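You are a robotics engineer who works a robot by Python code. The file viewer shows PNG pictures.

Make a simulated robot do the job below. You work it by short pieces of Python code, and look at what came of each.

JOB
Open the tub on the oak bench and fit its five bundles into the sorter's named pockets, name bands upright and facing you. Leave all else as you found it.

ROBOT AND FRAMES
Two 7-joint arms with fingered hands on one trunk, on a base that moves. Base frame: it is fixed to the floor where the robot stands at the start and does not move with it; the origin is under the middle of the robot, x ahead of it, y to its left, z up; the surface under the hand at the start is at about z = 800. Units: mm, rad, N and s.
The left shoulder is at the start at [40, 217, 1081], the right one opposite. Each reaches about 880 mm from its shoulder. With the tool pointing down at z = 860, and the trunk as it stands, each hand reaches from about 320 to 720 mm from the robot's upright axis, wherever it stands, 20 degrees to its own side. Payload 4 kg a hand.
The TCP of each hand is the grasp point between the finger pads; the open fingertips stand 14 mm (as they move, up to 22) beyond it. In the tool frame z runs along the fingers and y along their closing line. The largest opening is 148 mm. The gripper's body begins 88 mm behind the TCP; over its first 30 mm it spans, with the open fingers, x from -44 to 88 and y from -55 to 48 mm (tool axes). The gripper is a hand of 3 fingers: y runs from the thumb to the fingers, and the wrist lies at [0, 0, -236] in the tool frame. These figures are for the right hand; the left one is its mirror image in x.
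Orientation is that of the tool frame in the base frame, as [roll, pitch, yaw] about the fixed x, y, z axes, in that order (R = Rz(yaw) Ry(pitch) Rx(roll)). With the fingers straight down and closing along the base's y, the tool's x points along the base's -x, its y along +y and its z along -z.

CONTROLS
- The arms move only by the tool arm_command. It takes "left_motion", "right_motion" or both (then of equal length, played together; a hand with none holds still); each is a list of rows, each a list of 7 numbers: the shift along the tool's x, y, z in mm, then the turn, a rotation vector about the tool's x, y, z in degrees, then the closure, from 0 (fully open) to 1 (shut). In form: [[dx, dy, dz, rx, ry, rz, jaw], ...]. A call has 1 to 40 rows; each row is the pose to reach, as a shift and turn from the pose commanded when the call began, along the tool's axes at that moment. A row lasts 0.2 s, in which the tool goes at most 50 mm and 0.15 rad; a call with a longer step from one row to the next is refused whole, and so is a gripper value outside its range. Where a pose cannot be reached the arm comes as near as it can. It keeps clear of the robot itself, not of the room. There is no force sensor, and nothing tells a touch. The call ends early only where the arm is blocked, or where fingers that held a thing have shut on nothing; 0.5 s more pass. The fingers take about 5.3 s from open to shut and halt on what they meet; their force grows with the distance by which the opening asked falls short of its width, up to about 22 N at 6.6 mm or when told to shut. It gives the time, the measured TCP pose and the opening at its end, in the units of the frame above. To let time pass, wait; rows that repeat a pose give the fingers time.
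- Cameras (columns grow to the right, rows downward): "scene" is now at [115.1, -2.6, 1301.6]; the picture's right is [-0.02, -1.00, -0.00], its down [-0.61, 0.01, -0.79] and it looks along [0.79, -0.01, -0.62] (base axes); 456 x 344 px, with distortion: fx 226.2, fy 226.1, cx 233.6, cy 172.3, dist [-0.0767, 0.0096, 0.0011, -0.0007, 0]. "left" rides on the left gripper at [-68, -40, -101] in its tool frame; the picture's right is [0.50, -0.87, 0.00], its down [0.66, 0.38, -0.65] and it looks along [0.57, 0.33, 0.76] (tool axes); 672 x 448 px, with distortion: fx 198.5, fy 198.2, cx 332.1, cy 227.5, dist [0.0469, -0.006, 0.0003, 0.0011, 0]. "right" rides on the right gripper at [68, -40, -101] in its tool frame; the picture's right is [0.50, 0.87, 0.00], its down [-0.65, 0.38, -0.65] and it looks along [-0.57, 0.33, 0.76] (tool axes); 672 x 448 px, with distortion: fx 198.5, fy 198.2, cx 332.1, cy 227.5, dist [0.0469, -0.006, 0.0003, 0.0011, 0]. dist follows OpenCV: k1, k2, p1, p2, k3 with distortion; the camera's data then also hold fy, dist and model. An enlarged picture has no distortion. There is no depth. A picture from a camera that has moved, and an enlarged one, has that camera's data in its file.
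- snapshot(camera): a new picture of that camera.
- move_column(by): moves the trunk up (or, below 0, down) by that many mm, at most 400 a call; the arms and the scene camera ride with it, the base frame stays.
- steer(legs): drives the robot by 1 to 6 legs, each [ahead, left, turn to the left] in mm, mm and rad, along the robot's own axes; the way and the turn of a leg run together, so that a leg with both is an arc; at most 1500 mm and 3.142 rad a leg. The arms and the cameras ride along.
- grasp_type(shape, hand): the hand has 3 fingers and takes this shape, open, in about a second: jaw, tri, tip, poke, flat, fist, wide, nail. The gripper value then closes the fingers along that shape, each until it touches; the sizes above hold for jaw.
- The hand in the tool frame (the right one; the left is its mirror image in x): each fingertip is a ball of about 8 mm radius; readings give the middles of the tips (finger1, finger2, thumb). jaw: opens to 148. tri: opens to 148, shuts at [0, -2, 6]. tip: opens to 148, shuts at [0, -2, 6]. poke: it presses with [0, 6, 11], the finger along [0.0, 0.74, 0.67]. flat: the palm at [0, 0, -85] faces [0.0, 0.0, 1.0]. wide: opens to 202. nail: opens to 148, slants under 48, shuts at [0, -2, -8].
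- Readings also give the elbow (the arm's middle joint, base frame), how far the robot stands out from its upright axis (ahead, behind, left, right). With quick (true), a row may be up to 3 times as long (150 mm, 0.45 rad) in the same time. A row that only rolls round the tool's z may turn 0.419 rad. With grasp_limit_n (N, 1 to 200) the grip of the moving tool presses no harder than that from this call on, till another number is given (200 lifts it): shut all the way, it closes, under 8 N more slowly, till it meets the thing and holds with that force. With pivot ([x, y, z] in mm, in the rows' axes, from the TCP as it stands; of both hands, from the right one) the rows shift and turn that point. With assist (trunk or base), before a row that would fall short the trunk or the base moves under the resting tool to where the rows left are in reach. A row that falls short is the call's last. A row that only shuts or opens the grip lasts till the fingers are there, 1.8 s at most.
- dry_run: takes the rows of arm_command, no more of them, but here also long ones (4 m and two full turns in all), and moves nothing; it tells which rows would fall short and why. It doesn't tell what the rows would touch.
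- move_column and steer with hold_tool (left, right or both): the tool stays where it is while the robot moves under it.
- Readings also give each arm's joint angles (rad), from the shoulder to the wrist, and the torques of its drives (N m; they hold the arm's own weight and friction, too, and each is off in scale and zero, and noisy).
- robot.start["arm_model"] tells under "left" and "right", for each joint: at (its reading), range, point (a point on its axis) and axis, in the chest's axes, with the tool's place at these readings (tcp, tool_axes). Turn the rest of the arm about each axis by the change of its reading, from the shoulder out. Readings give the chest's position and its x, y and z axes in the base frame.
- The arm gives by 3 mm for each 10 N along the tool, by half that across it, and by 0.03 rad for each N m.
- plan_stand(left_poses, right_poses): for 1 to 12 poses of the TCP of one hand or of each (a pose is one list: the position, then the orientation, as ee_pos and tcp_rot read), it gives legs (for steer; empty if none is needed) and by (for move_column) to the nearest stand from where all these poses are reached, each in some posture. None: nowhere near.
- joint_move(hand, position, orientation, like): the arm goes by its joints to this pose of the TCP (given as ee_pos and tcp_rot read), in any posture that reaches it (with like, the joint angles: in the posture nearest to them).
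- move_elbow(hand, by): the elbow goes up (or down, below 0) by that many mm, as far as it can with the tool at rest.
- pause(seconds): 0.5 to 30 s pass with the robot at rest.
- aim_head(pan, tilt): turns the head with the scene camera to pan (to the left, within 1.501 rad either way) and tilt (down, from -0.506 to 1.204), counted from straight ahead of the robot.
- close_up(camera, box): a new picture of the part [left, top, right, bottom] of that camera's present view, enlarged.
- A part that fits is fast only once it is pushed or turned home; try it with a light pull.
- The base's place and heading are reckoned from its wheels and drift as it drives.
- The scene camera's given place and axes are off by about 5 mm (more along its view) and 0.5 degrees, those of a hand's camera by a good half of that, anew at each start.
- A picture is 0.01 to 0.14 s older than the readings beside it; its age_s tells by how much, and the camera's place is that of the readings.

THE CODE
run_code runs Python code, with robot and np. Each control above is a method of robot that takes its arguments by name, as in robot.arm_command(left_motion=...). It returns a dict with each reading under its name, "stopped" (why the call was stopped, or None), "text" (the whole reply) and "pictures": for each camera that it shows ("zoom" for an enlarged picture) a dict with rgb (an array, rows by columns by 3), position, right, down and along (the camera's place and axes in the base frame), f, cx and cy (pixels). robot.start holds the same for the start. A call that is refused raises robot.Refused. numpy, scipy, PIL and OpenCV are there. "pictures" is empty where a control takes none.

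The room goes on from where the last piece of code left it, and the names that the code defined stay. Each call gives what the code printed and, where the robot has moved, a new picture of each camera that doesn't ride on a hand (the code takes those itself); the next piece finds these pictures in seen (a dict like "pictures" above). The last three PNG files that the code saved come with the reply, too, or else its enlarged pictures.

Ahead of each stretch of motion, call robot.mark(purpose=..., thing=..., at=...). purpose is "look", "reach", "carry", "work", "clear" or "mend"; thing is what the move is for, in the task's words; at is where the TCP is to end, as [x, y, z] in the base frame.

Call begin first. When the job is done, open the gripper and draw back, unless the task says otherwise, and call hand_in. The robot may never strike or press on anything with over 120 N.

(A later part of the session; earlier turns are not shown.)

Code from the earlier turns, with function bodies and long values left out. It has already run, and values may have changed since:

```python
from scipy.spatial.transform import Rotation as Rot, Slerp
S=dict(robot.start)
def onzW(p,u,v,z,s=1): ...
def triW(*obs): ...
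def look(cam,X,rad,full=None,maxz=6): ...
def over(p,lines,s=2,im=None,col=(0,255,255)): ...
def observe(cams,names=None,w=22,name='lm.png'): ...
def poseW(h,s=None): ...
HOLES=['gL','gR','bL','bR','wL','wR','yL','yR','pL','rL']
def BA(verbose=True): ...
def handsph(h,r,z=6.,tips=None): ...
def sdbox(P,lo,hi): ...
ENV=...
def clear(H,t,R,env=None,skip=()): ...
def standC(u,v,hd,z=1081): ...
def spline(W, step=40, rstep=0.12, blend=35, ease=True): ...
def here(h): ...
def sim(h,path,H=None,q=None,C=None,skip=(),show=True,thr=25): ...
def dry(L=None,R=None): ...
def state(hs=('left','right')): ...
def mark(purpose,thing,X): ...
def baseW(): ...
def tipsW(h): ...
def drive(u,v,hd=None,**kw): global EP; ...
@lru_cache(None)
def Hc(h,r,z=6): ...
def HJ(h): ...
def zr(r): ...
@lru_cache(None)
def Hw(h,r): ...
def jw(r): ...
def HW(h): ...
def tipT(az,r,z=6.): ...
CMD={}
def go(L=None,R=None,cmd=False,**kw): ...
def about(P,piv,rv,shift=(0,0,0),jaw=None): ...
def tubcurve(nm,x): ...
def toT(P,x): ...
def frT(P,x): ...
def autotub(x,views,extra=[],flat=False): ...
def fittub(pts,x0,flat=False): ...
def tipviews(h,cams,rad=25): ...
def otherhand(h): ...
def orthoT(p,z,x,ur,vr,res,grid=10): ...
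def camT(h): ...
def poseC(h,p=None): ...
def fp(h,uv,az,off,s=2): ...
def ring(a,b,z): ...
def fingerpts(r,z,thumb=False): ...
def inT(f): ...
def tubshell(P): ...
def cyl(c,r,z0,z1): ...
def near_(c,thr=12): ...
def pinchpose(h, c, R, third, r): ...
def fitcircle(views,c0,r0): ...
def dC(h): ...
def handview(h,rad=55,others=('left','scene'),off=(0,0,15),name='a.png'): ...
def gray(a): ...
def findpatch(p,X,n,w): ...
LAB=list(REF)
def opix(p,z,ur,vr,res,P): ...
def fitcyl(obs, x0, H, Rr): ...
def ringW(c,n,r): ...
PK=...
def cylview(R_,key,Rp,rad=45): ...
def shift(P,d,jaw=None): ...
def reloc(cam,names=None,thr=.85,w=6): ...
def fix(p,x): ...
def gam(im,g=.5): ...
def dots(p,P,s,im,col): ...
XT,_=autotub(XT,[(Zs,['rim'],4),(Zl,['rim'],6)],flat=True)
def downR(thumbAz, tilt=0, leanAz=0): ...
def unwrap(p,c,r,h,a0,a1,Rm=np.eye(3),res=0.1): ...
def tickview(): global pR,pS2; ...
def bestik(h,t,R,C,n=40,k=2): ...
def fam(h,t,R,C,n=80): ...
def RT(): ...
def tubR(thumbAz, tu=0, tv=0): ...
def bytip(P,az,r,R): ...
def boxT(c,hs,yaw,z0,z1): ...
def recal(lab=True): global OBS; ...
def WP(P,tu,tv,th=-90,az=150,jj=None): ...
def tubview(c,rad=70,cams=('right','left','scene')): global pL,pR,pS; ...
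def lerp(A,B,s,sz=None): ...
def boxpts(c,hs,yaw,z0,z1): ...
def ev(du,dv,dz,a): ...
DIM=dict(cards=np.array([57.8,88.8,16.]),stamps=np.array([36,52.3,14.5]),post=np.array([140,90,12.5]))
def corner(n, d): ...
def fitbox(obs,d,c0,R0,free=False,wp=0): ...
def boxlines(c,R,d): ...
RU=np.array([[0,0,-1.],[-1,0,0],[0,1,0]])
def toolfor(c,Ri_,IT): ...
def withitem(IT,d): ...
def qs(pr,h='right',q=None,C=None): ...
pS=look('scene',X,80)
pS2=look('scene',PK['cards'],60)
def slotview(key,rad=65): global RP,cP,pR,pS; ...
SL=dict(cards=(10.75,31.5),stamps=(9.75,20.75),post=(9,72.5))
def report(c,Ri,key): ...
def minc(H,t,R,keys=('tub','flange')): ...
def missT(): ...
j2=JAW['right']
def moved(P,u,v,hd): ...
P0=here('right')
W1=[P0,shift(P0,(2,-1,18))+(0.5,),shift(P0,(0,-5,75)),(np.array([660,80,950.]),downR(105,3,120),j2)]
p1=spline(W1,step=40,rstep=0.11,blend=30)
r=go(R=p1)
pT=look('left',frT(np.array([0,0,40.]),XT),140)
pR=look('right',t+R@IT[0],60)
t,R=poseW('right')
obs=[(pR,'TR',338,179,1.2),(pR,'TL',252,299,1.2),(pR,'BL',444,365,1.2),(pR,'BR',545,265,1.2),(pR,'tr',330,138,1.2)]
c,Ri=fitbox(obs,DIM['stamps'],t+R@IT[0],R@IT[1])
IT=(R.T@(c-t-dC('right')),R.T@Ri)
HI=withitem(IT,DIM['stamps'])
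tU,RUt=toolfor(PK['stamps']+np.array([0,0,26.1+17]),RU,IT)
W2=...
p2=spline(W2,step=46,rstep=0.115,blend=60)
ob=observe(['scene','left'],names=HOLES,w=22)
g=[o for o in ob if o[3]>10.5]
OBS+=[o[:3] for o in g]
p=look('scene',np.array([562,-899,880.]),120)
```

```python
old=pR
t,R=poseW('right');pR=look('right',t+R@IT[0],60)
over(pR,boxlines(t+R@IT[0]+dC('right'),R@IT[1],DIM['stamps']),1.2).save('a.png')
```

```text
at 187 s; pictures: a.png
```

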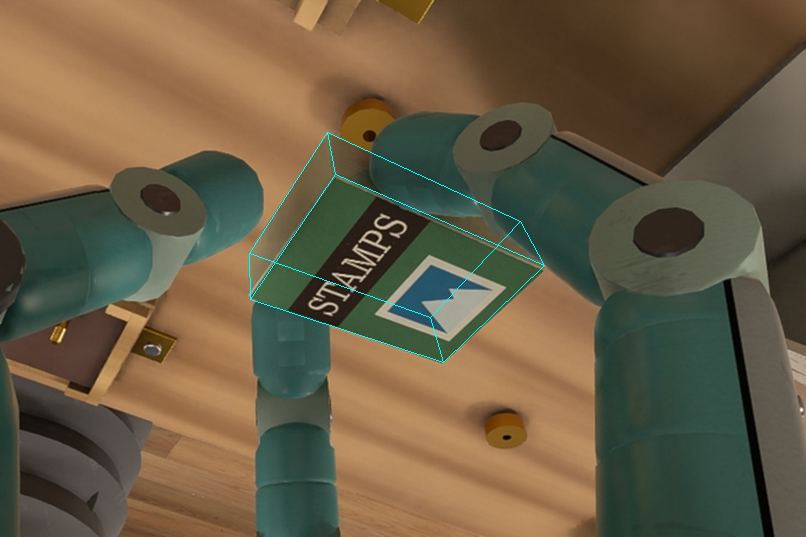

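```python
IT=(np.array([-1.5,21.5,7.0]),IT[1])
tU,RUt=toolfor(PK['stamps']+np.array([0,0,26.1+17]),RU,IT)
W2=[here('right'),(np.array([540,-610,950.]),downR(42,13,20),j2),(np.array([500,-825,942.]),downR(6,48,2),j2),(tU+np.array([0,4,16]),RUt,j2),(tU,RUt,j2,0.5)]
p2=spline(W2,step=46,rstep=0.115,blend=60);sim('right',p2,HI,thr=45)
r=go(R=p2)
ob=observe(['scene'],names=LAB,w=8);g=[o for o in ob if o[3]>0.9];print([o[0] for o in g]);OBS+=[o[:3] for o in g];BA(0)
slotview('stamps',50)
```

```text
right 23 rows; err 0.2 q [ 2.51  2.34 -2.21  1.23 -0.87  0.9  -1.83] margin [0.46 0.23 0.36 0.47 0.56 0.8  1.17] maxdq 0.22 {'easel': (41.3, 'f02', 2), 'milk': (24.9, 'item', 18), 'sorter': (15.2, 'item', 22)}
right miss [-1.09 -2.39 -2.4 ] [ 0.27 -0.41 -0.01]
right W [ 473.15 -913.15  898.5 ] z [ 1.   -0.02 -0.07] gap 37.8 [[23.3, 8.1, 4.7], [-22.3, 7.5, 5.0], [0.3, -19.1, 1.6]] q [2.515, 2.353, -2.189, 1.241, -0.904, 0.909, -1.819] tau [-2.22, -14.2, 5.93, 2.82, 0.55, 0.29, 0.06]
['tiL', 'tiR', 'miL', 'miR', 'stL', 'poL', 'poR', 'caL', 'caR']
rms 0.41 worst [(43, 'gL', 'right', 1.2), (72, 'tabroot', 'right', 1.2), (83, 'wR', 'left', 1.1), (56, 'sT', 'right', 1.1)] epoch 7 [ 3.87 -3.94 -0.34]
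reloc right ['miR', 'stL', 'poL'] [ 0.64 -1.1  -1.43]
reloc scene ['tiL', 'tiR', 'miL', 'miR', 'stL', 'poL', 'poR', 'caL', 'caR'] [ 0.06  0.17 -0.05]
pred [ 478.9  -911.57  876.55] [ 0.27 -0.41  0.01]
at 200 s; pictures: scene, a.png, b.png, c.png
```

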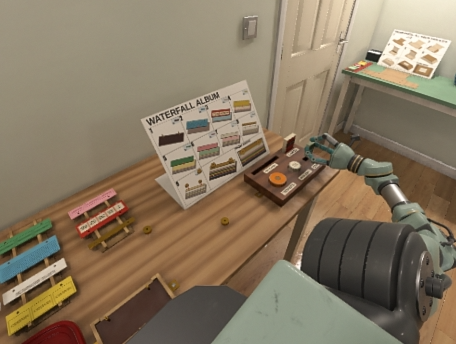

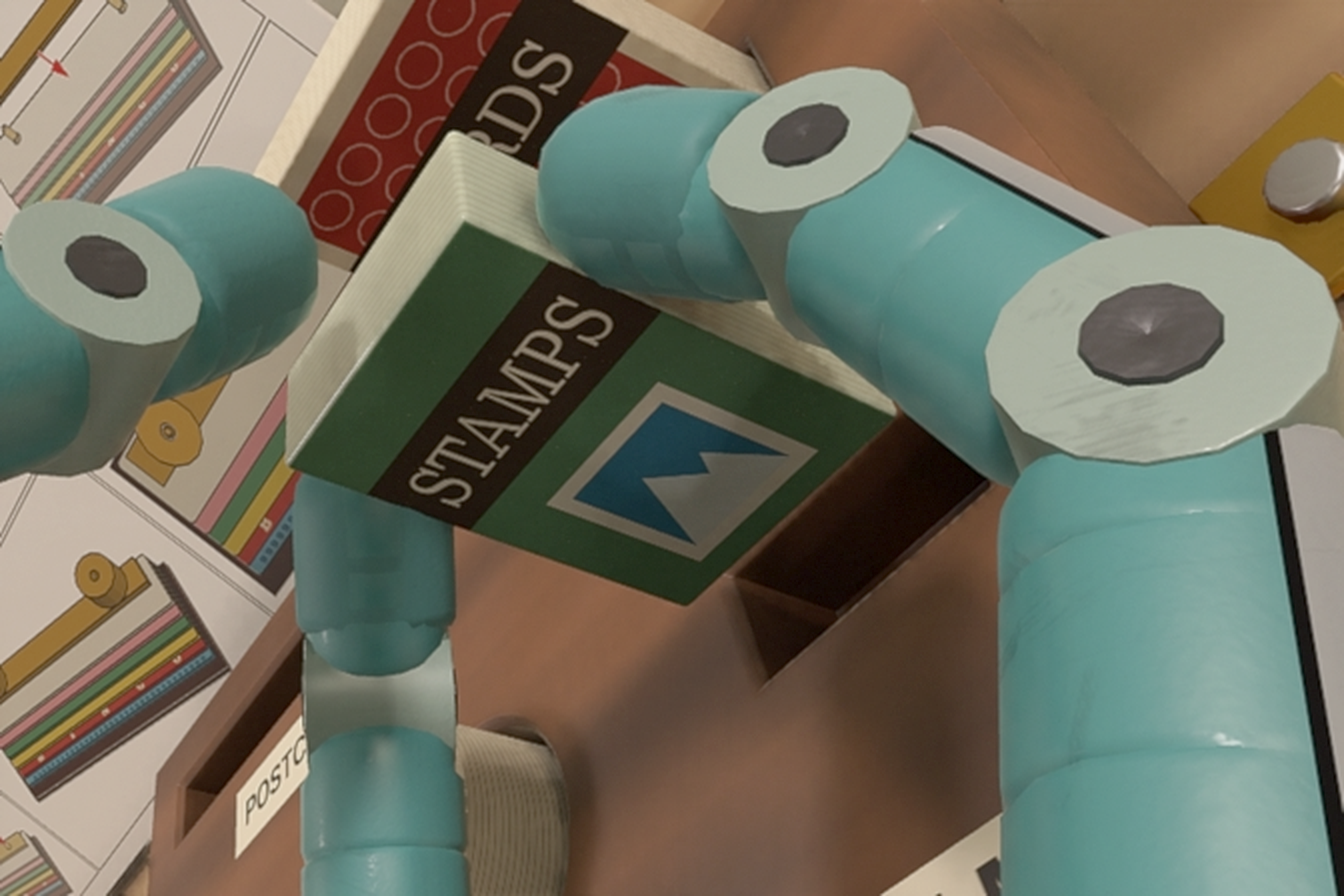

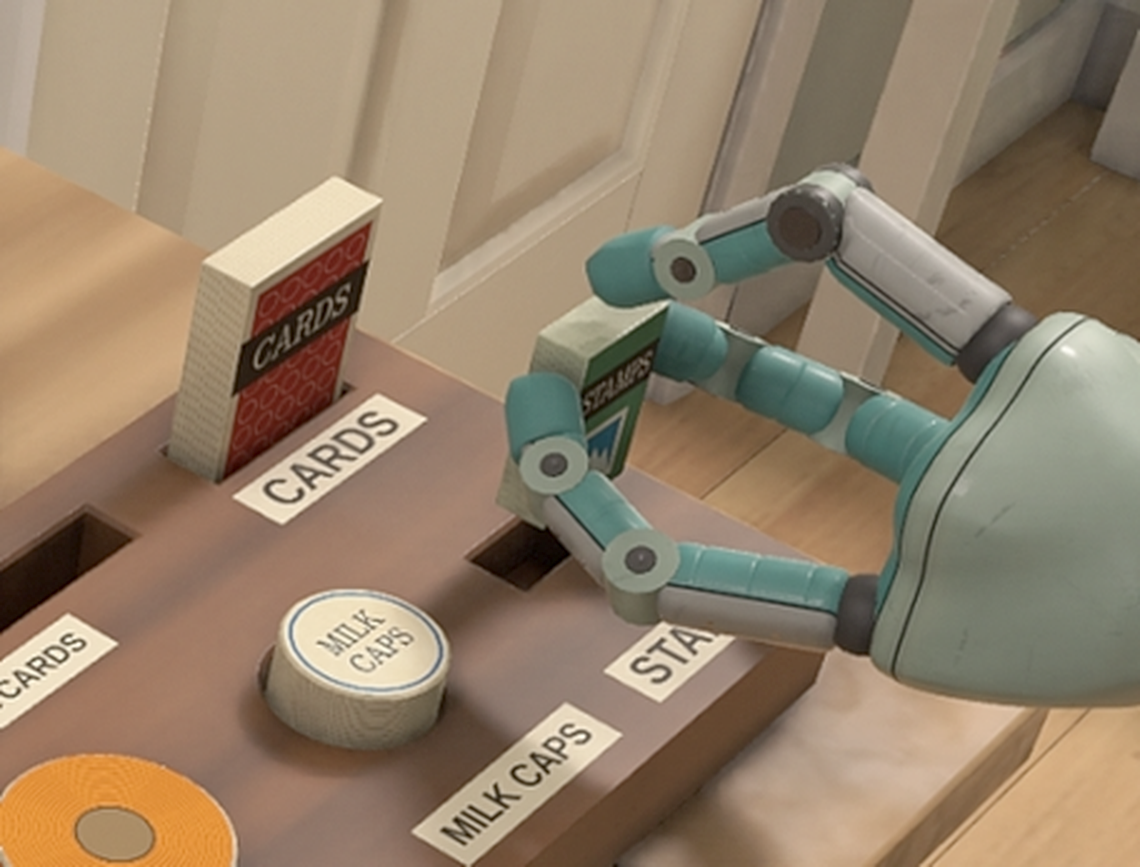

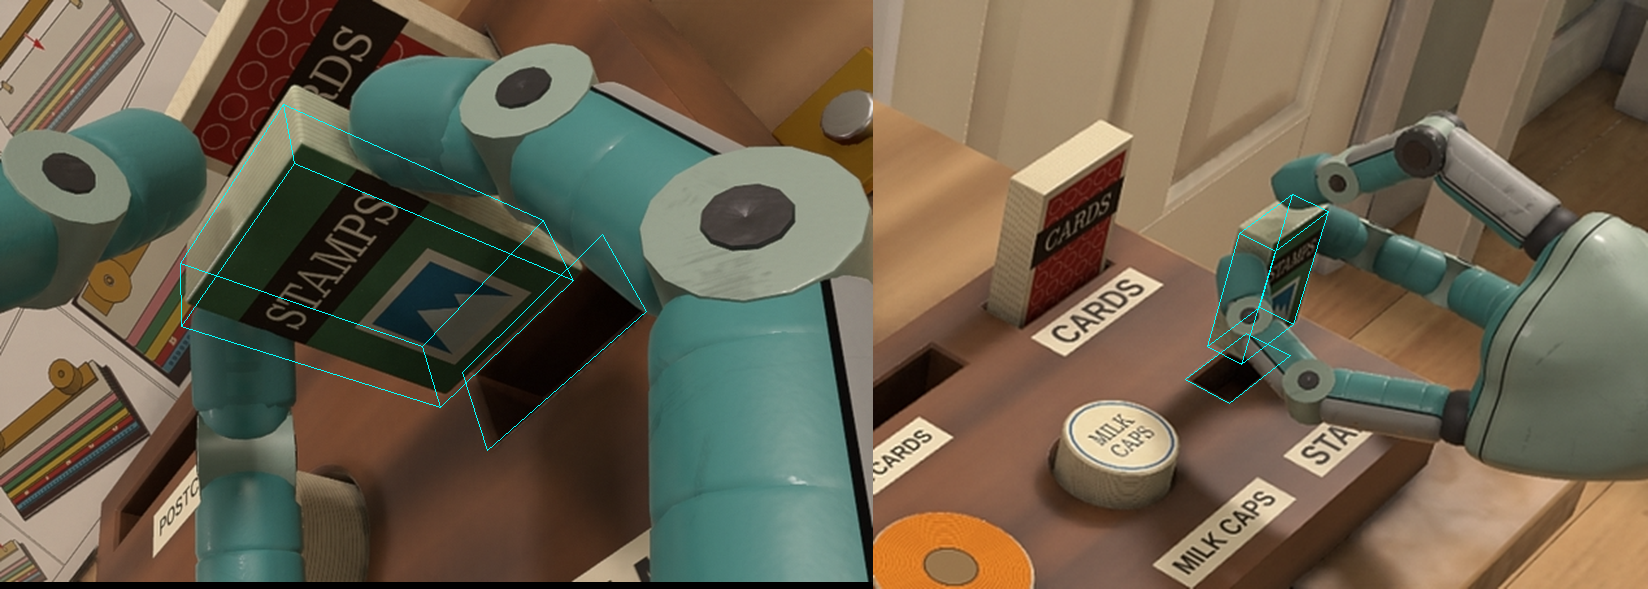

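```python
obs=[(pR,'TR',464,221,2),(pR,'TL',288,464,2),(pR,'BL',686,606,2),(pR,'BR',896,416,2),(pR,'tr',453,129,2),(pR,'tl',287,378,2),
(pS,'tl',540,331,2.5),(pS,'TL',588,359,2.5),(pS,'bl',496,502,2.5),(pS,'BR',623,473,2.5),(pS,'TR',669,303,2.5)]
c,Ri=fitbox(obs,DIM['stamps'],cP,RP,free=True);b,e=report(c,Ri,'stamps')
print([onzW(pR,u,v,835.8,2).round(1) for u,v in ((727,574),(760,692))],[onzW(pS,u,v,835.8,2.5).round(1) for u,v in ((463,559),(527,595))])
print([onzW(pS2,u,v,835.8,2.5).round(1) for u,v in ((768,627),(836,674),(948,622),(878,574))])
t,R=poseW('right');IT=(R.T@(c-t),R.T@Ri)
H0=handsph('right',0,tips=S['right_fingertips']);print(near_(clear(H0,t,R),45))
```

```text
res [0.3 0.3 0.2 0.2 0.2 0.6 0.7 0.3 0.3 0.1 0.4] c [ 480.05 -914.33  876.76] dims [35.2  52.32 14.3 ]
bottom [ 479.6  -914.02  850.67] off [ 0.1  -4.72 14.86] rot [ 0.65  1.01 -1.96]
[array([ 487. , -891.1,  835.8]), array([ 468.9, -890.1,  835.8])] [array([ 488.6, -888.9,  835.8]), array([ 469. , -888.4,  835.8])]
[array([ 488.5, -888.2,  835.8]), array([ 469.5, -889. ,  835.8]), array([ 469. , -928.9,  835.8]), array([ 488.9, -928.7,  835.8])]
{'sorter': (29.9, 'f01'), 'milk': (34.2, 'f11')}
at 200 s; pictures: none, as the robot has not moved
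```

```python
DIM['stamps']=np.array([35.2,52.2,14.6]);PK['stamps']=np.array([478.9,-908.9,835.8]);SL['stamps']=(9.7,20.2)
P0=CMD['right'];d=np.array([478.6,-909.5,836.8])-b
P1=about(P0,b,-e,d)
r=go(R=[lerp(P0,P1,0.6,0.35),lerp(P0,P1,1,0.75),P1],cmd=True)
slotview('stamps',45)
```

```text
right miss [-1.32 -0.54 -3.99] [ 0.3   0.09 -0.11]
right W [ 470.91 -906.4   882.9 ] z [ 1.    0.01 -0.07] gap 37.8 [[23.3, 8.1, 4.7], [-22.3, 7.5, 5.0], [0.3, -19.1, 1.6]] q [2.55, 2.361, -2.211, 1.185, -0.904, 0.99, -1.913] tau [-1.29, -14.81, 5.27, 2.75, 0.62, 0.54, -0.07]
reloc right ['tiR', 'stL', 'poL'] [ 0.93 -2.02 -1.07]
reloc scene ['tiL', 'tiR', 'miL', 'stR', 'poL', 'poR', 'caL', 'caR'] [0.01 0.27 0.07]
pred [ 477.72 -907.63  861.24] [ 0.01  0.49 -0.13]
at 207 s; pictures: scene, a.png, b.png, c.png
```

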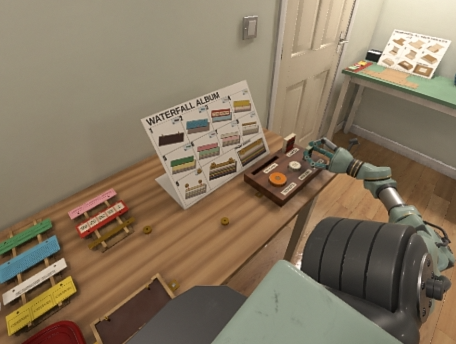

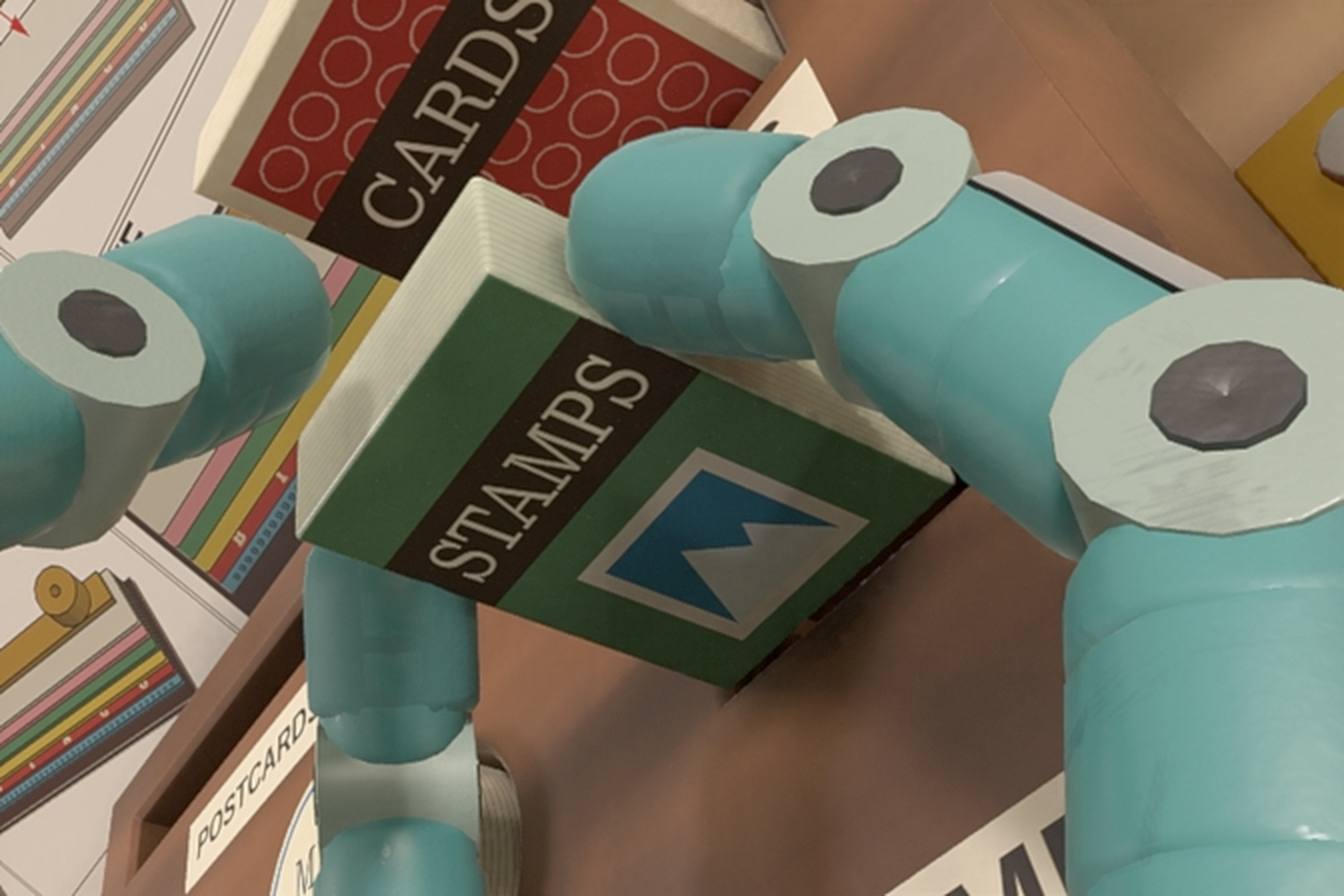

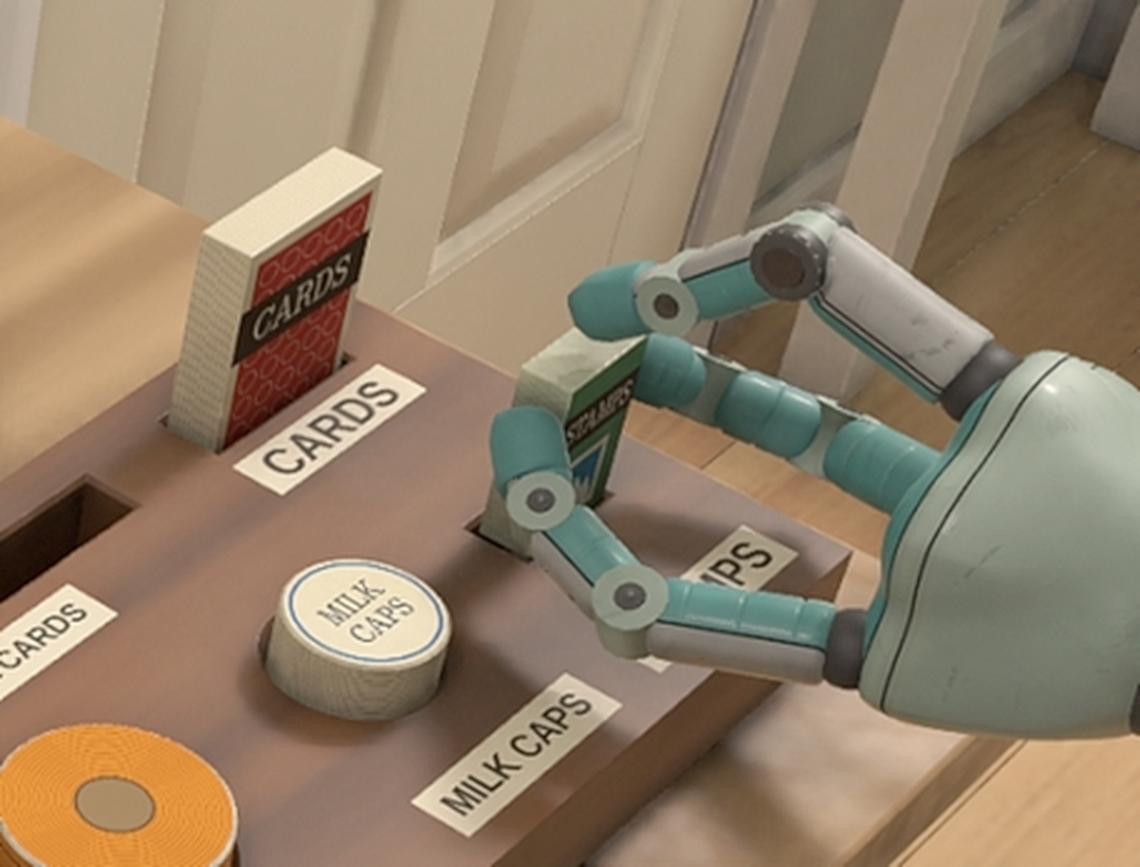

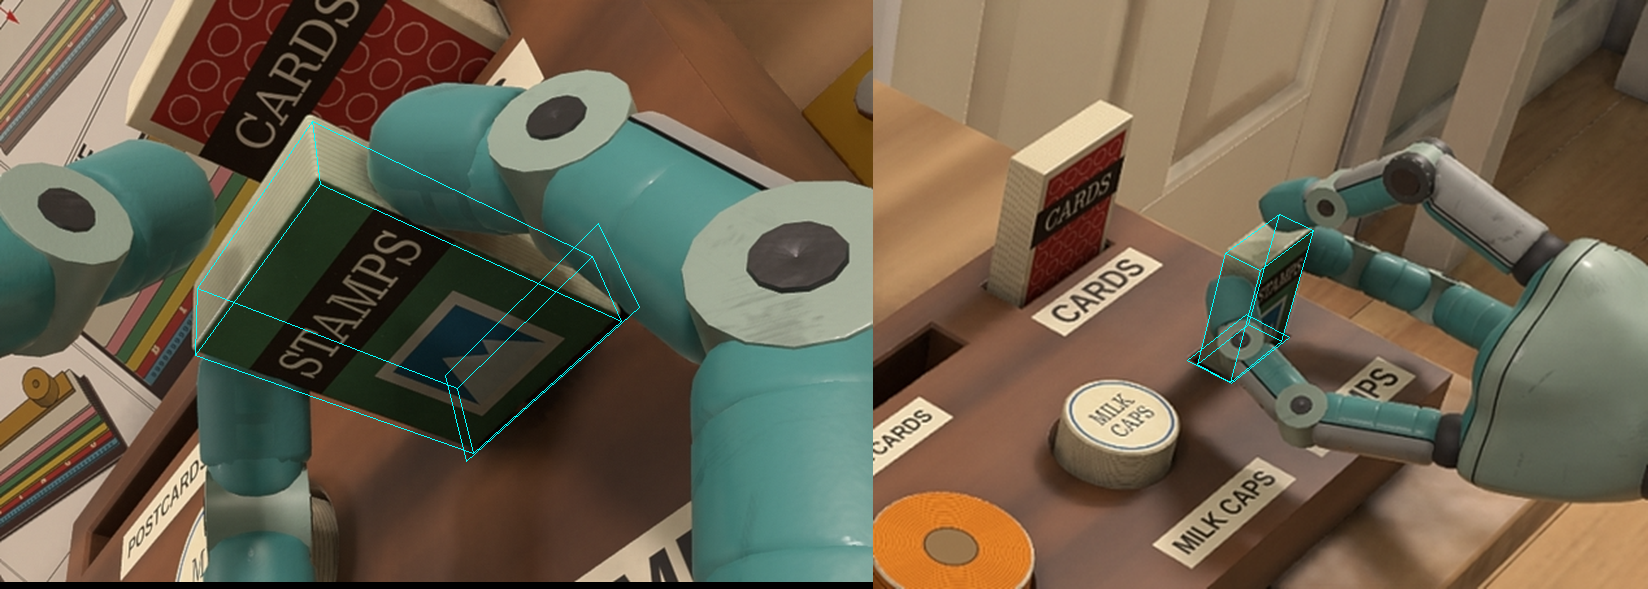

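```python
P0=CMD['right'];tp=tipsW('right');pc=(tp[0]+tp[1])/2;t,R=poseW('right');mm=t-P0[0]
pr=[about(P0,pc-mm,(0,a,0),(du,-0.4,-z)) for z,a,du in ((2.5,0,0.7),(6.5,0,0.8),(10,3,1.5),(13,7,2.0),(14.5,11.5,2.0))]
for p in pr: print(near_(clear(H0,p[0]+mm,p[1]),25),near_(clear(Hc('right',45),p[0]+mm,p[1]),25))
dry(R=pr)
```

```text
{'sorter': (11.8, 'f11'), 'milk': (22.0, 'f11')} {'sorter': (6.7, 'f11'), 'milk': (8.7, 'f12')}
{'sorter': (7.8, 'f11'), 'milk': (21.1, 'f11')} {'sorter': (2.7, 'f11'), 'milk': (8.6, 'f12')}
{'sorter': (6.8, 'f11'), 'milk': (20.8, 'f11')} {'sorter': (1.0, 'f11'), 'milk': (8.7, 'f12')}
{'sorter': (7.2, 'f11'), 'milk': (20.9, 'f11')} {'sorter': (-0.3, 'f11'), 'milk': (9.1, 'f12')}
{'sorter': (7.7, 'f01'), 'milk': (21.2, 'f11')} {'sorter': (0.1, 'f12'), 'milk': (9.8, 'f12')}
dry: every row is in reach
right fingertips at the last pose, as now bent (base frame): [[130.0, -1034.0, 865.0], [145.0, -989.0, 865.0], [142.0, -1012.0, 892.0]]
at 209 s; pictures: scene
```

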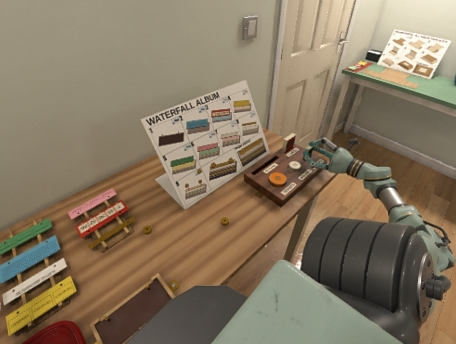

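```python
pr=[about(P0,pc-mm,(0,a,0),(du,-0.4,-z)) for z,a,du in ((2.5,0,0.7),(6.5,0,0.8),(9.5,2.5,1.3),(11.3,6.5,1.7),(12,10.5,1.7))]
r=go(R=pr,cmd=True)
t,R=poseW('right');print(near_(clear(handsph('right',0,tips=S['right_fingertips']),t,R),25),near_(clear(Hc('right',44),t,R),25))
slotview('stamps',45)
```

```text
right miss [ 0.81 -0.3  -3.95] [ 0.27 -0.21 -0.12]
right W [ 476.3  -906.56  871.6 ] z [ 0.97  0.01 -0.24] gap 37.7 [[23.3, 8.1, 4.7], [-22.3, 7.5, 5.0], [0.3, -19.1, 1.6]] q [2.417, 2.283, -2.243, 1.255, -0.948, 0.857, -1.714] tau [-2.37, -14.41, 5.87, 2.65, 0.37, 0.21, -0.01]
{'sorter': (9.6, 'f01'), 'milk': (20.0, 'f11')} {'sorter': (2.7, 'f12'), 'milk': (8.8, 'f12')}
reloc right ['tiL', 'tiR', 'stL', 'poL', 'poR', 'caR'] [ 1.07 -2.38 -0.95]
reloc scene ['tiL', 'tiR', 'miL', 'stR', 'poL', 'poR', 'caL', 'caR'] [-0.01  0.19 -0.03]
pred [ 479.16 -907.79  849.07] [ 0.   10.69 -0.09]
at 216 s; pictures: scene, a.png, b.png, c.png
```

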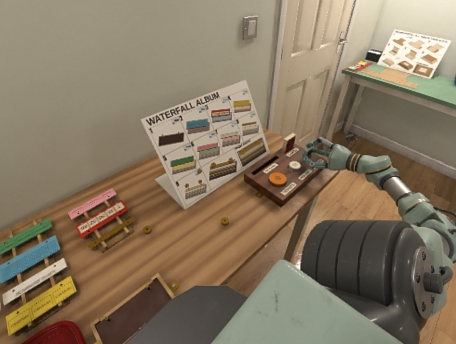

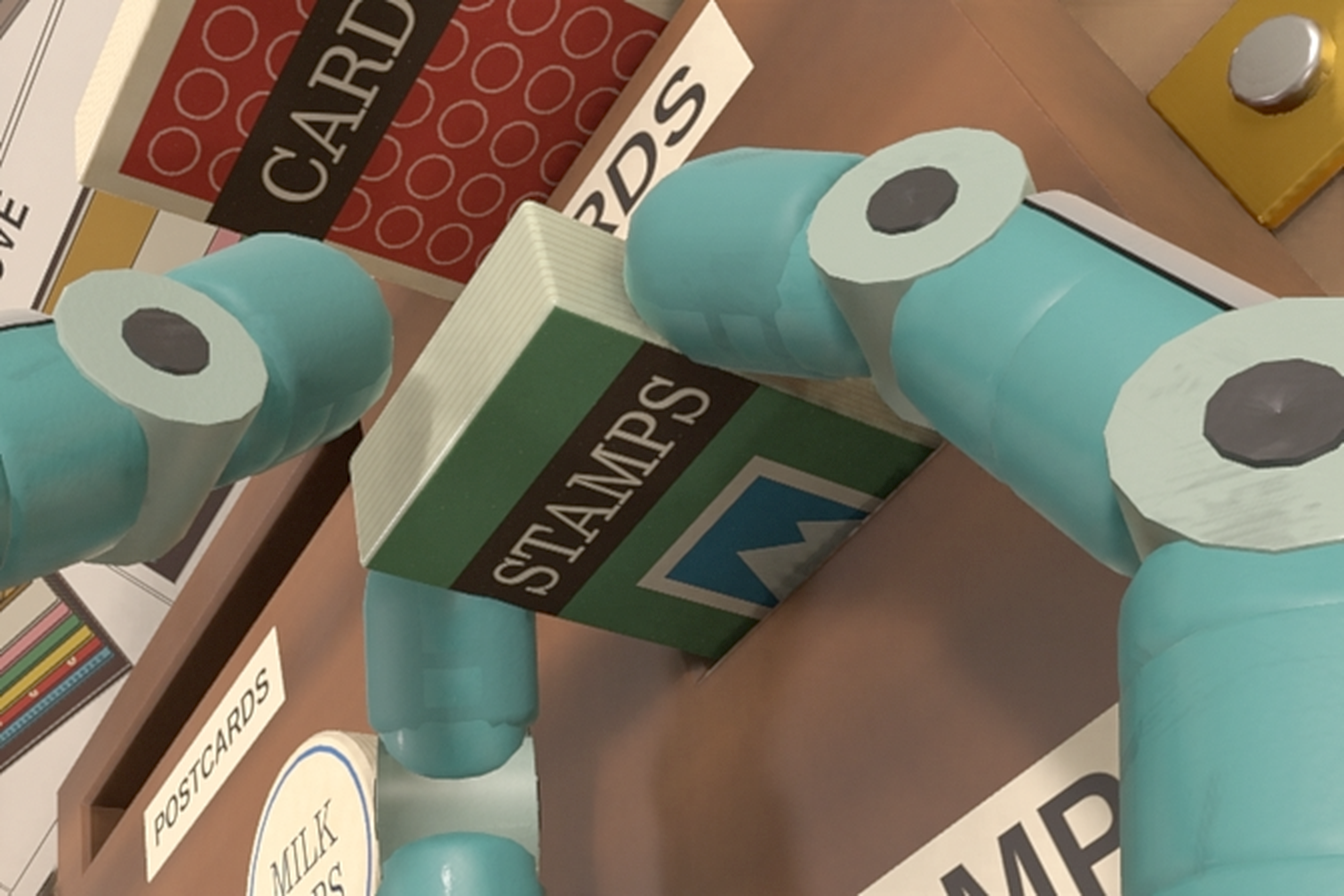

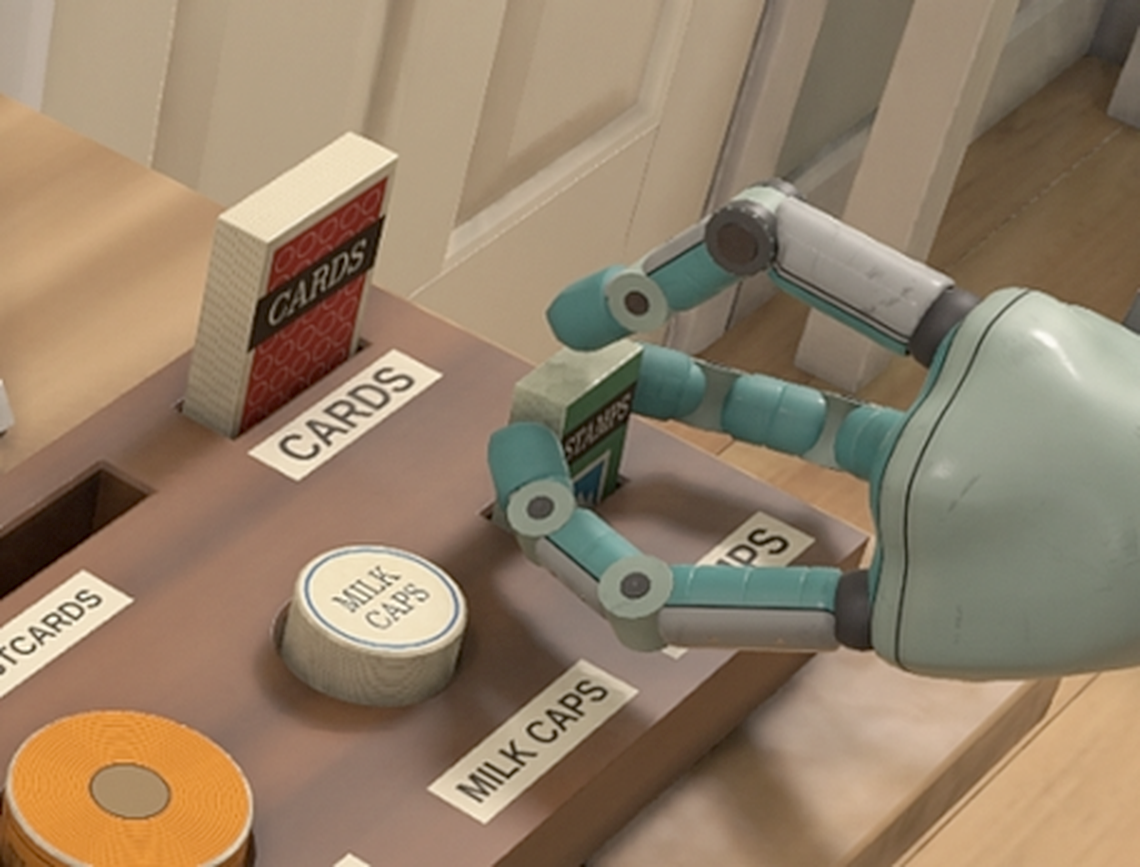

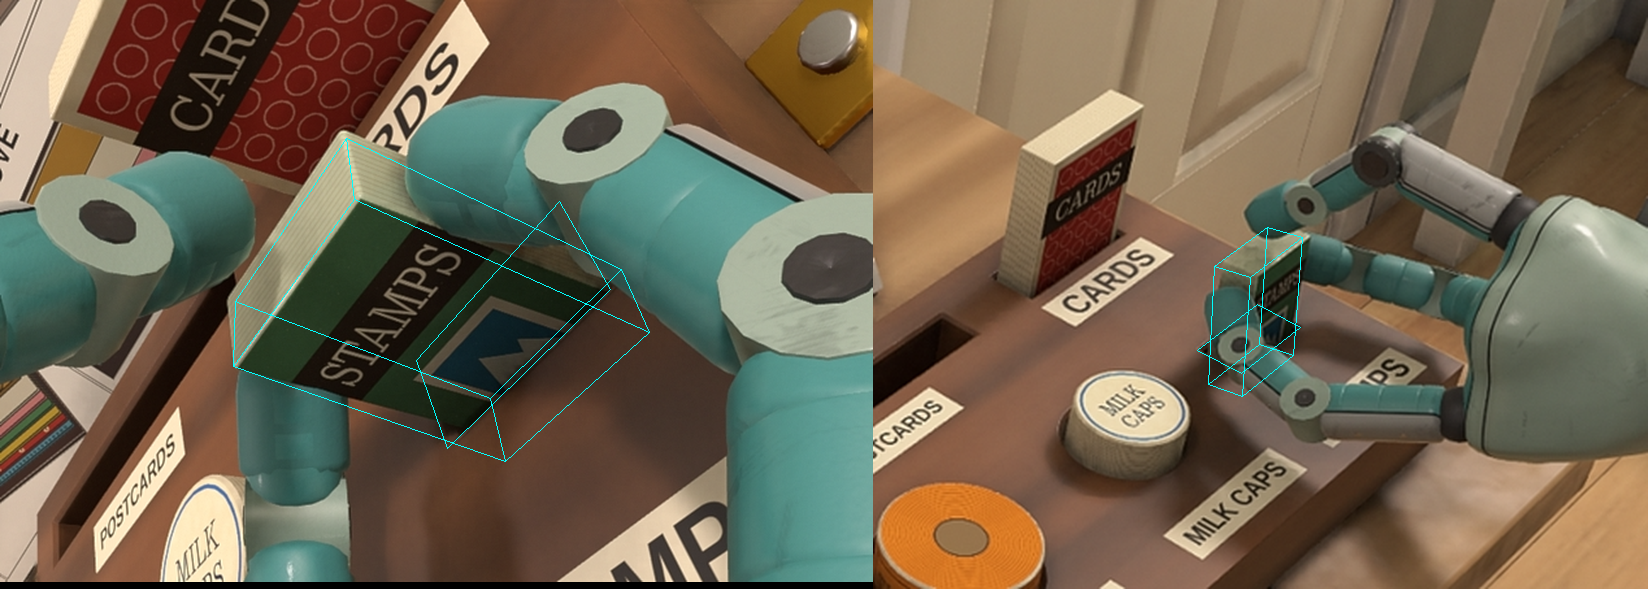

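```python
P0=CMD['right'];mark('clear','stamps bundle',P0[0]+np.array([-15,0,55]))
r=go(R=[shift(P0,(0,0,0),jw(44))]*2,cmd=True)
slotview('stamps',50)
```

```text
right miss [ 0.44 -0.44 -3.85] [ 0.27 -0.21 -0.12]
right W [ 475.92 -906.7   871.7 ] z [ 0.97  0.01 -0.24] gap 71.8 [[38.1, 22.3, 5.9], [-39.1, 21.8, 6.2], [-0.5, -43.9, 6.9]] q [2.416, 2.283, -2.243, 1.255, -0.948, 0.857, -1.714] tau [-2.5, -14.29, 5.99, 2.09, 0.51, 0.28, 0.01]
reloc right ['tiL', 'tiR', 'stL', 'poL', 'poR', 'caR'] [ 1.04 -2.36 -0.94]
reloc scene ['tiL', 'tiR', 'miL', 'stR', 'poL', 'poR', 'caL', 'caR'] [-0.05  0.23 -0.04]
pred [ 478.79 -907.92  849.17] [ 0.   10.69 -0.09]
at 218 s; pictures: scene, a.png, b.png, c.png
```

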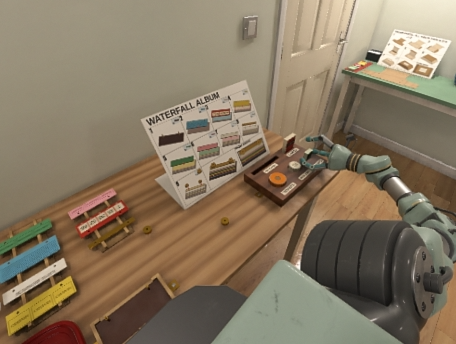

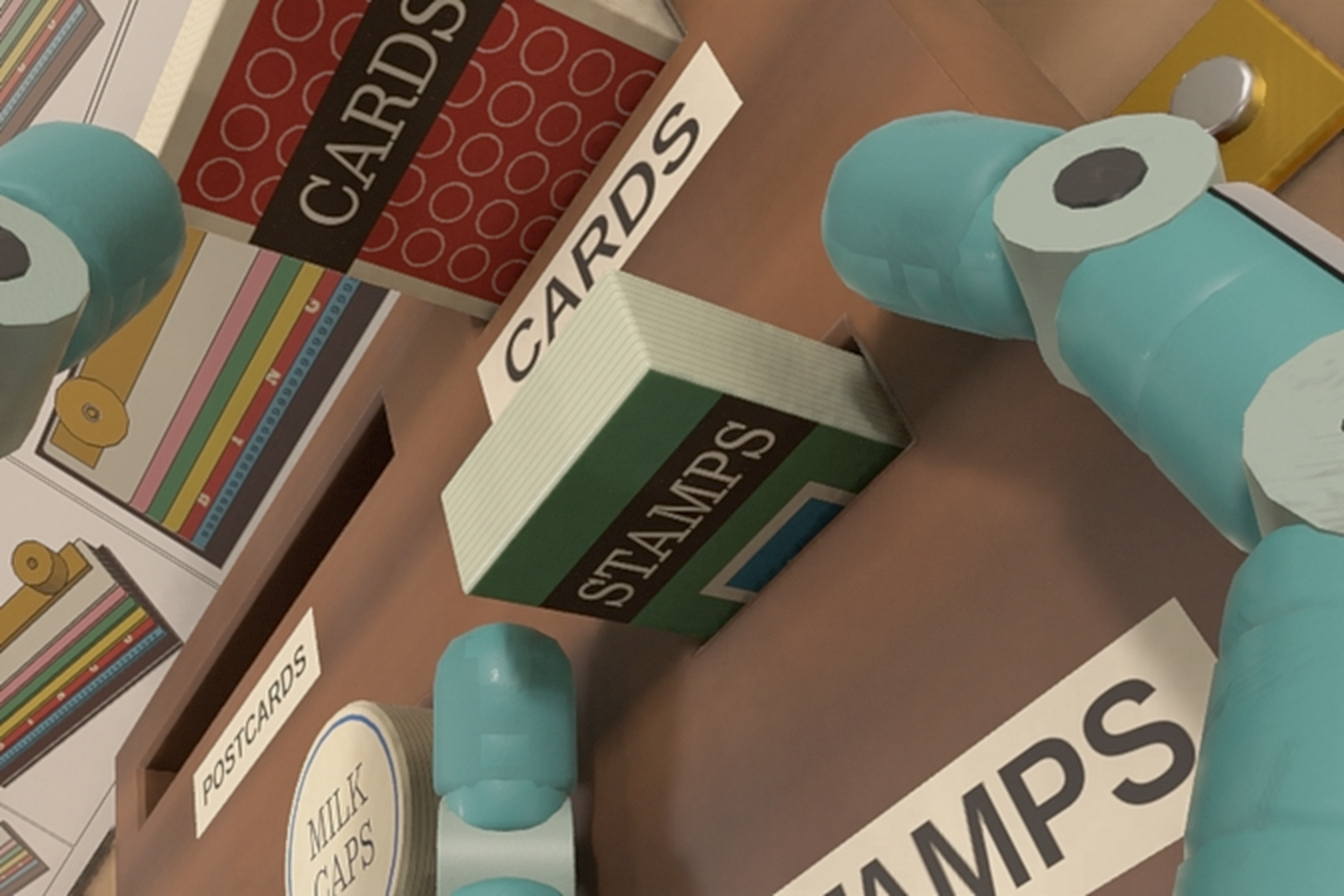

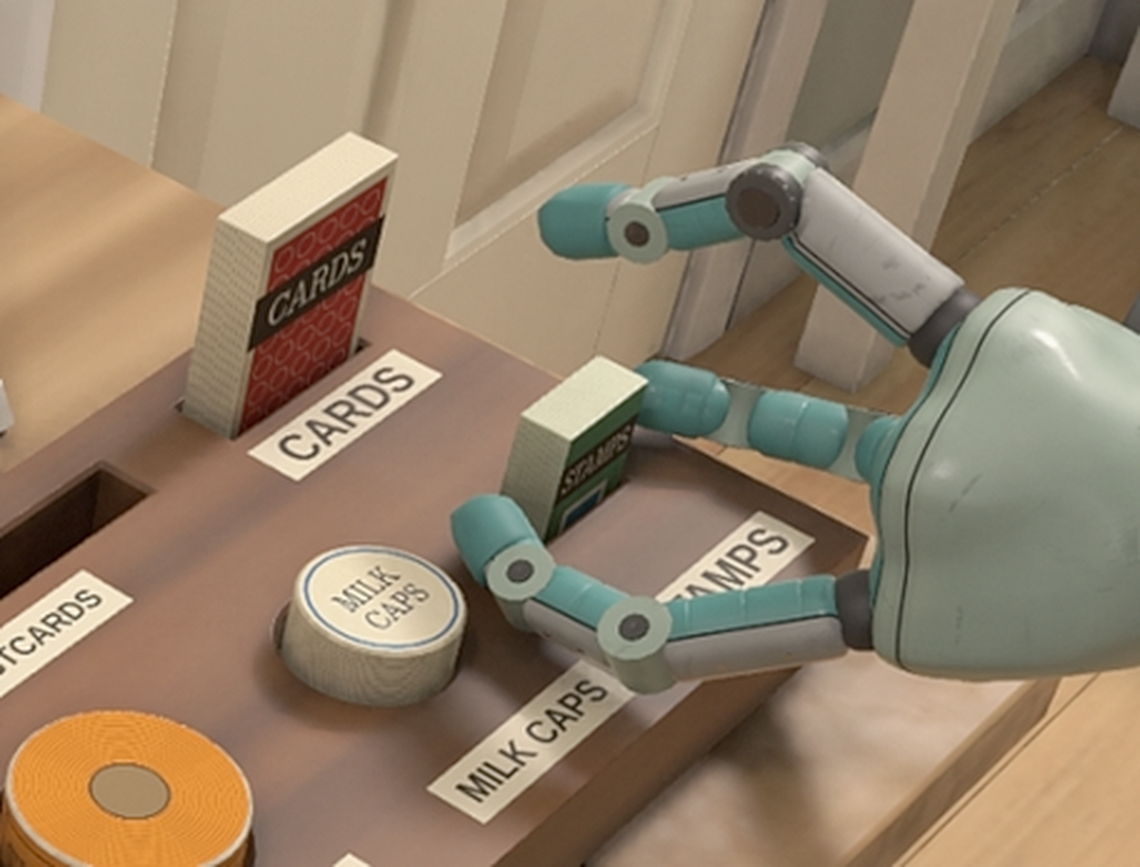

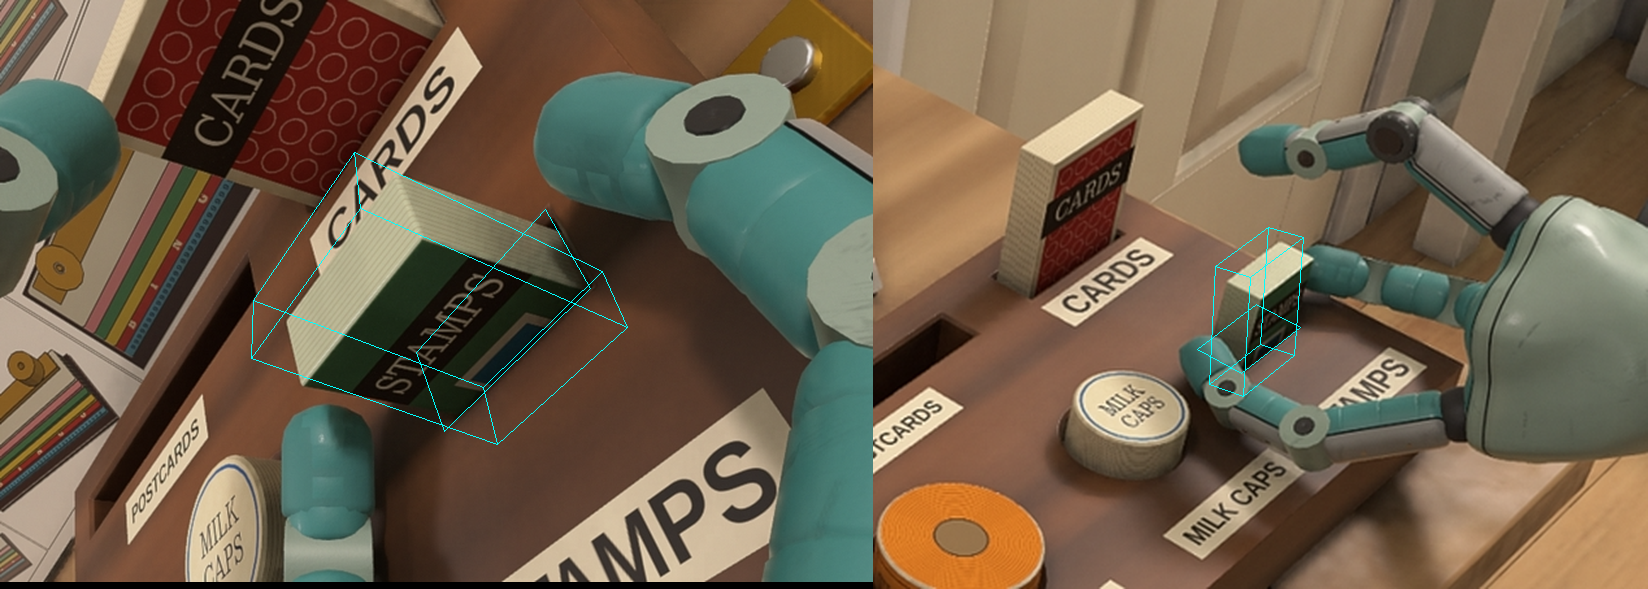

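```python
print([triW((pR,*a,2),(pS,*b_,2.5))[0].round(1) for a,b_ in (((649,368),(649,381)),((466,595),(571,441)),((440,496),(520,414)),((613,268),(598,356)))])
ENV['stampsS']=lambda P:sdbox(P,np.array([471,-927,800.]),np.array([487,-891,868.]))
for r_ in (82,85,88,90,97,104,109):
    P=np.array(fingerpts(r_,zr(r_)));d=P[3]-P[2];print(r_,P.round(1).tolist(),np.degrees(np.arctan2(d[0],d[1])).round(1))
Rg=tubR(90,0,0);cg=frT(np.array([1,5,14.]),XT);tg=cg-Rg@np.array([0,45,zr(90)])
for r_ in (90,94,97,100): print(r_,near_(clear(Hw('right',r_),tg,Rg),30),toT(tg+Rg@tipT(30,r_,zr(r_)),XT))
st=(102,48,21);C2=standC(*st,1159);print(np.linalg.norm(tg-236*Rg[:,2]-C2[0]-C2[1]@np.array([40,-217,0])))
```

```text
[array([ 470.9, -927.3,  868.4]), array([ 471.1, -891.8,  868.2]), array([ 485.8, -891.6,  868.5]), array([ 485.8, -927.6,  868. ])]
82 [[38.0, -91.0], [65.8, -46.8], [77.7, -14.6], [82.0, 6.0]] 11.7
85 [[38.0, -91.0], [66.6, -47.4], [79.7, -15.5], [85.0, 4.8]] 14.5
88 [[38.0, -91.0], [68.1, -48.3], [82.2, -17.0], [88.0, 3.2]] 16.2
90 [[38.0, -91.0], [69.1, -49.0], [83.8, -18.0], [90.0, 2.1]] 17.3
97 [[38.0, -91.0], [72.4, -51.8], [89.4, -21.8], [97.0, -2.3]] 21.2
104 [[38.0, -91.0], [75.7, -54.9], [95.0, -26.4], [104.0, -7.5]] 25.3
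109 [[38.0, -91.0], [78.1, -57.5], [99.0, -30.3], [109.0, -11.8]] 28.4
90 {'table': (6.0, 'f02'), 'box': (23.1, 'cam'), 'flange': (24.1, 'f20'), 'tub': (11.1, 'f02'), 'post': (-0.9, 'f02')} [78.94  5.   14.  ]
94 {'table': (8.4, 'f02'), 'box': (23.1, 'cam'), 'flange': (25.4, 'f20'), 'tub': (7.9, 'f02'), 'post': (2.7, 'f02')} [82.41  3.   16.4 ]
97 {'table': (10.4, 'f02'), 'box': (23.1, 'cam'), 'flange': (26.4, 'f20'), 'tub': (5.5, 'f02'), 'post': (5.7, 'f02')} [85.    1.5  18.37]
100 {'table': (12.5, 'f02'), 'box': (23.1, 'cam'), 'flange': (26.5, 'f01'), 'tub': (3.2, 'f02'), 'post': (8.8, 'f02')} [87.6   0.   20.49]
602.6969796824171
at 218 s; pictures: none, as the robot has not moved
```

```python
def unmoved(P,u,v,hd):
    b,a=baseW();Q=Rot.from_euler('z',a-np.radians(hd)).as_matrix();return (Q@(P[0]-np.array([u,v,0]))+np.r_[b,0],Q@P[1],P[2])
j=jw(97);P0=here('right');j0=P0[2]
Pp=(tg+np.array([-12,-35,100]),Rg,j0);Pe=unmoved(Pp,*st);print(Pe[0])
Wr=[P0,shift(P0,(-5,0,18))+(0.6,),shift(P0,(-12,3,55)),(np.array([475,-800,955.]),downR(6,48,2),j0),(np.array([510,-570,955.]),downR(45,12,20),j0),(np.array([600,-350,940.]),downR(85,2,20),j0),Pe]
pr=spline(Wr,step=48,rstep=0.125,blend=45)
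pr=[(p[0],p[1],j0 if i<6 else j) for i,p in enumerate(pr)]
q=sim('right',pr,HW('right'),thr=50);dry(R=pr)
sw=[moved(pr[-1],*(np.array([*baseW()[0],np.degrees(baseW()[1])])*(1-s)+np.array(st)*s)) for s in np.linspace(0,1,8)]
print([near_(clear(Hw('right',97),p[0],p[1]),50) for p in sw])
```

```text
[ 715.31 -257.97  916.1 ]
right 23 rows; err 0.2 q [ 1.39  0.29 -1.23  1.17 -2.62  2.21 -1.6 ] margin [0.55 0.28 0.32 0.3  0.21 0.44 1.29] maxdq 0.44 {'sorter': (21.5, 'f12', 0), 'milk': (15.5, 'f12', 0), 'stampsS': (9.2, 'f02', 0), 'easel': (15.1, 'f02', 18)}
dry: every row is in reach
right fingertips at the last pose, as now bent (base frame): [[613.0, -511.0, 910.0], [538.0, -496.0, 910.0], [588.0, -438.0, 910.0]]
[{}, {}, {}, {}, {'tub': (44.0, 'f22')}, {}, {'flange': (47.5, 'f02'), 'tub': (40.8, 'f22')}, {'flange': (47.4, 'f12'), 'tub': (40.4, 'f12')}]
at 218 s; pictures: scene
```

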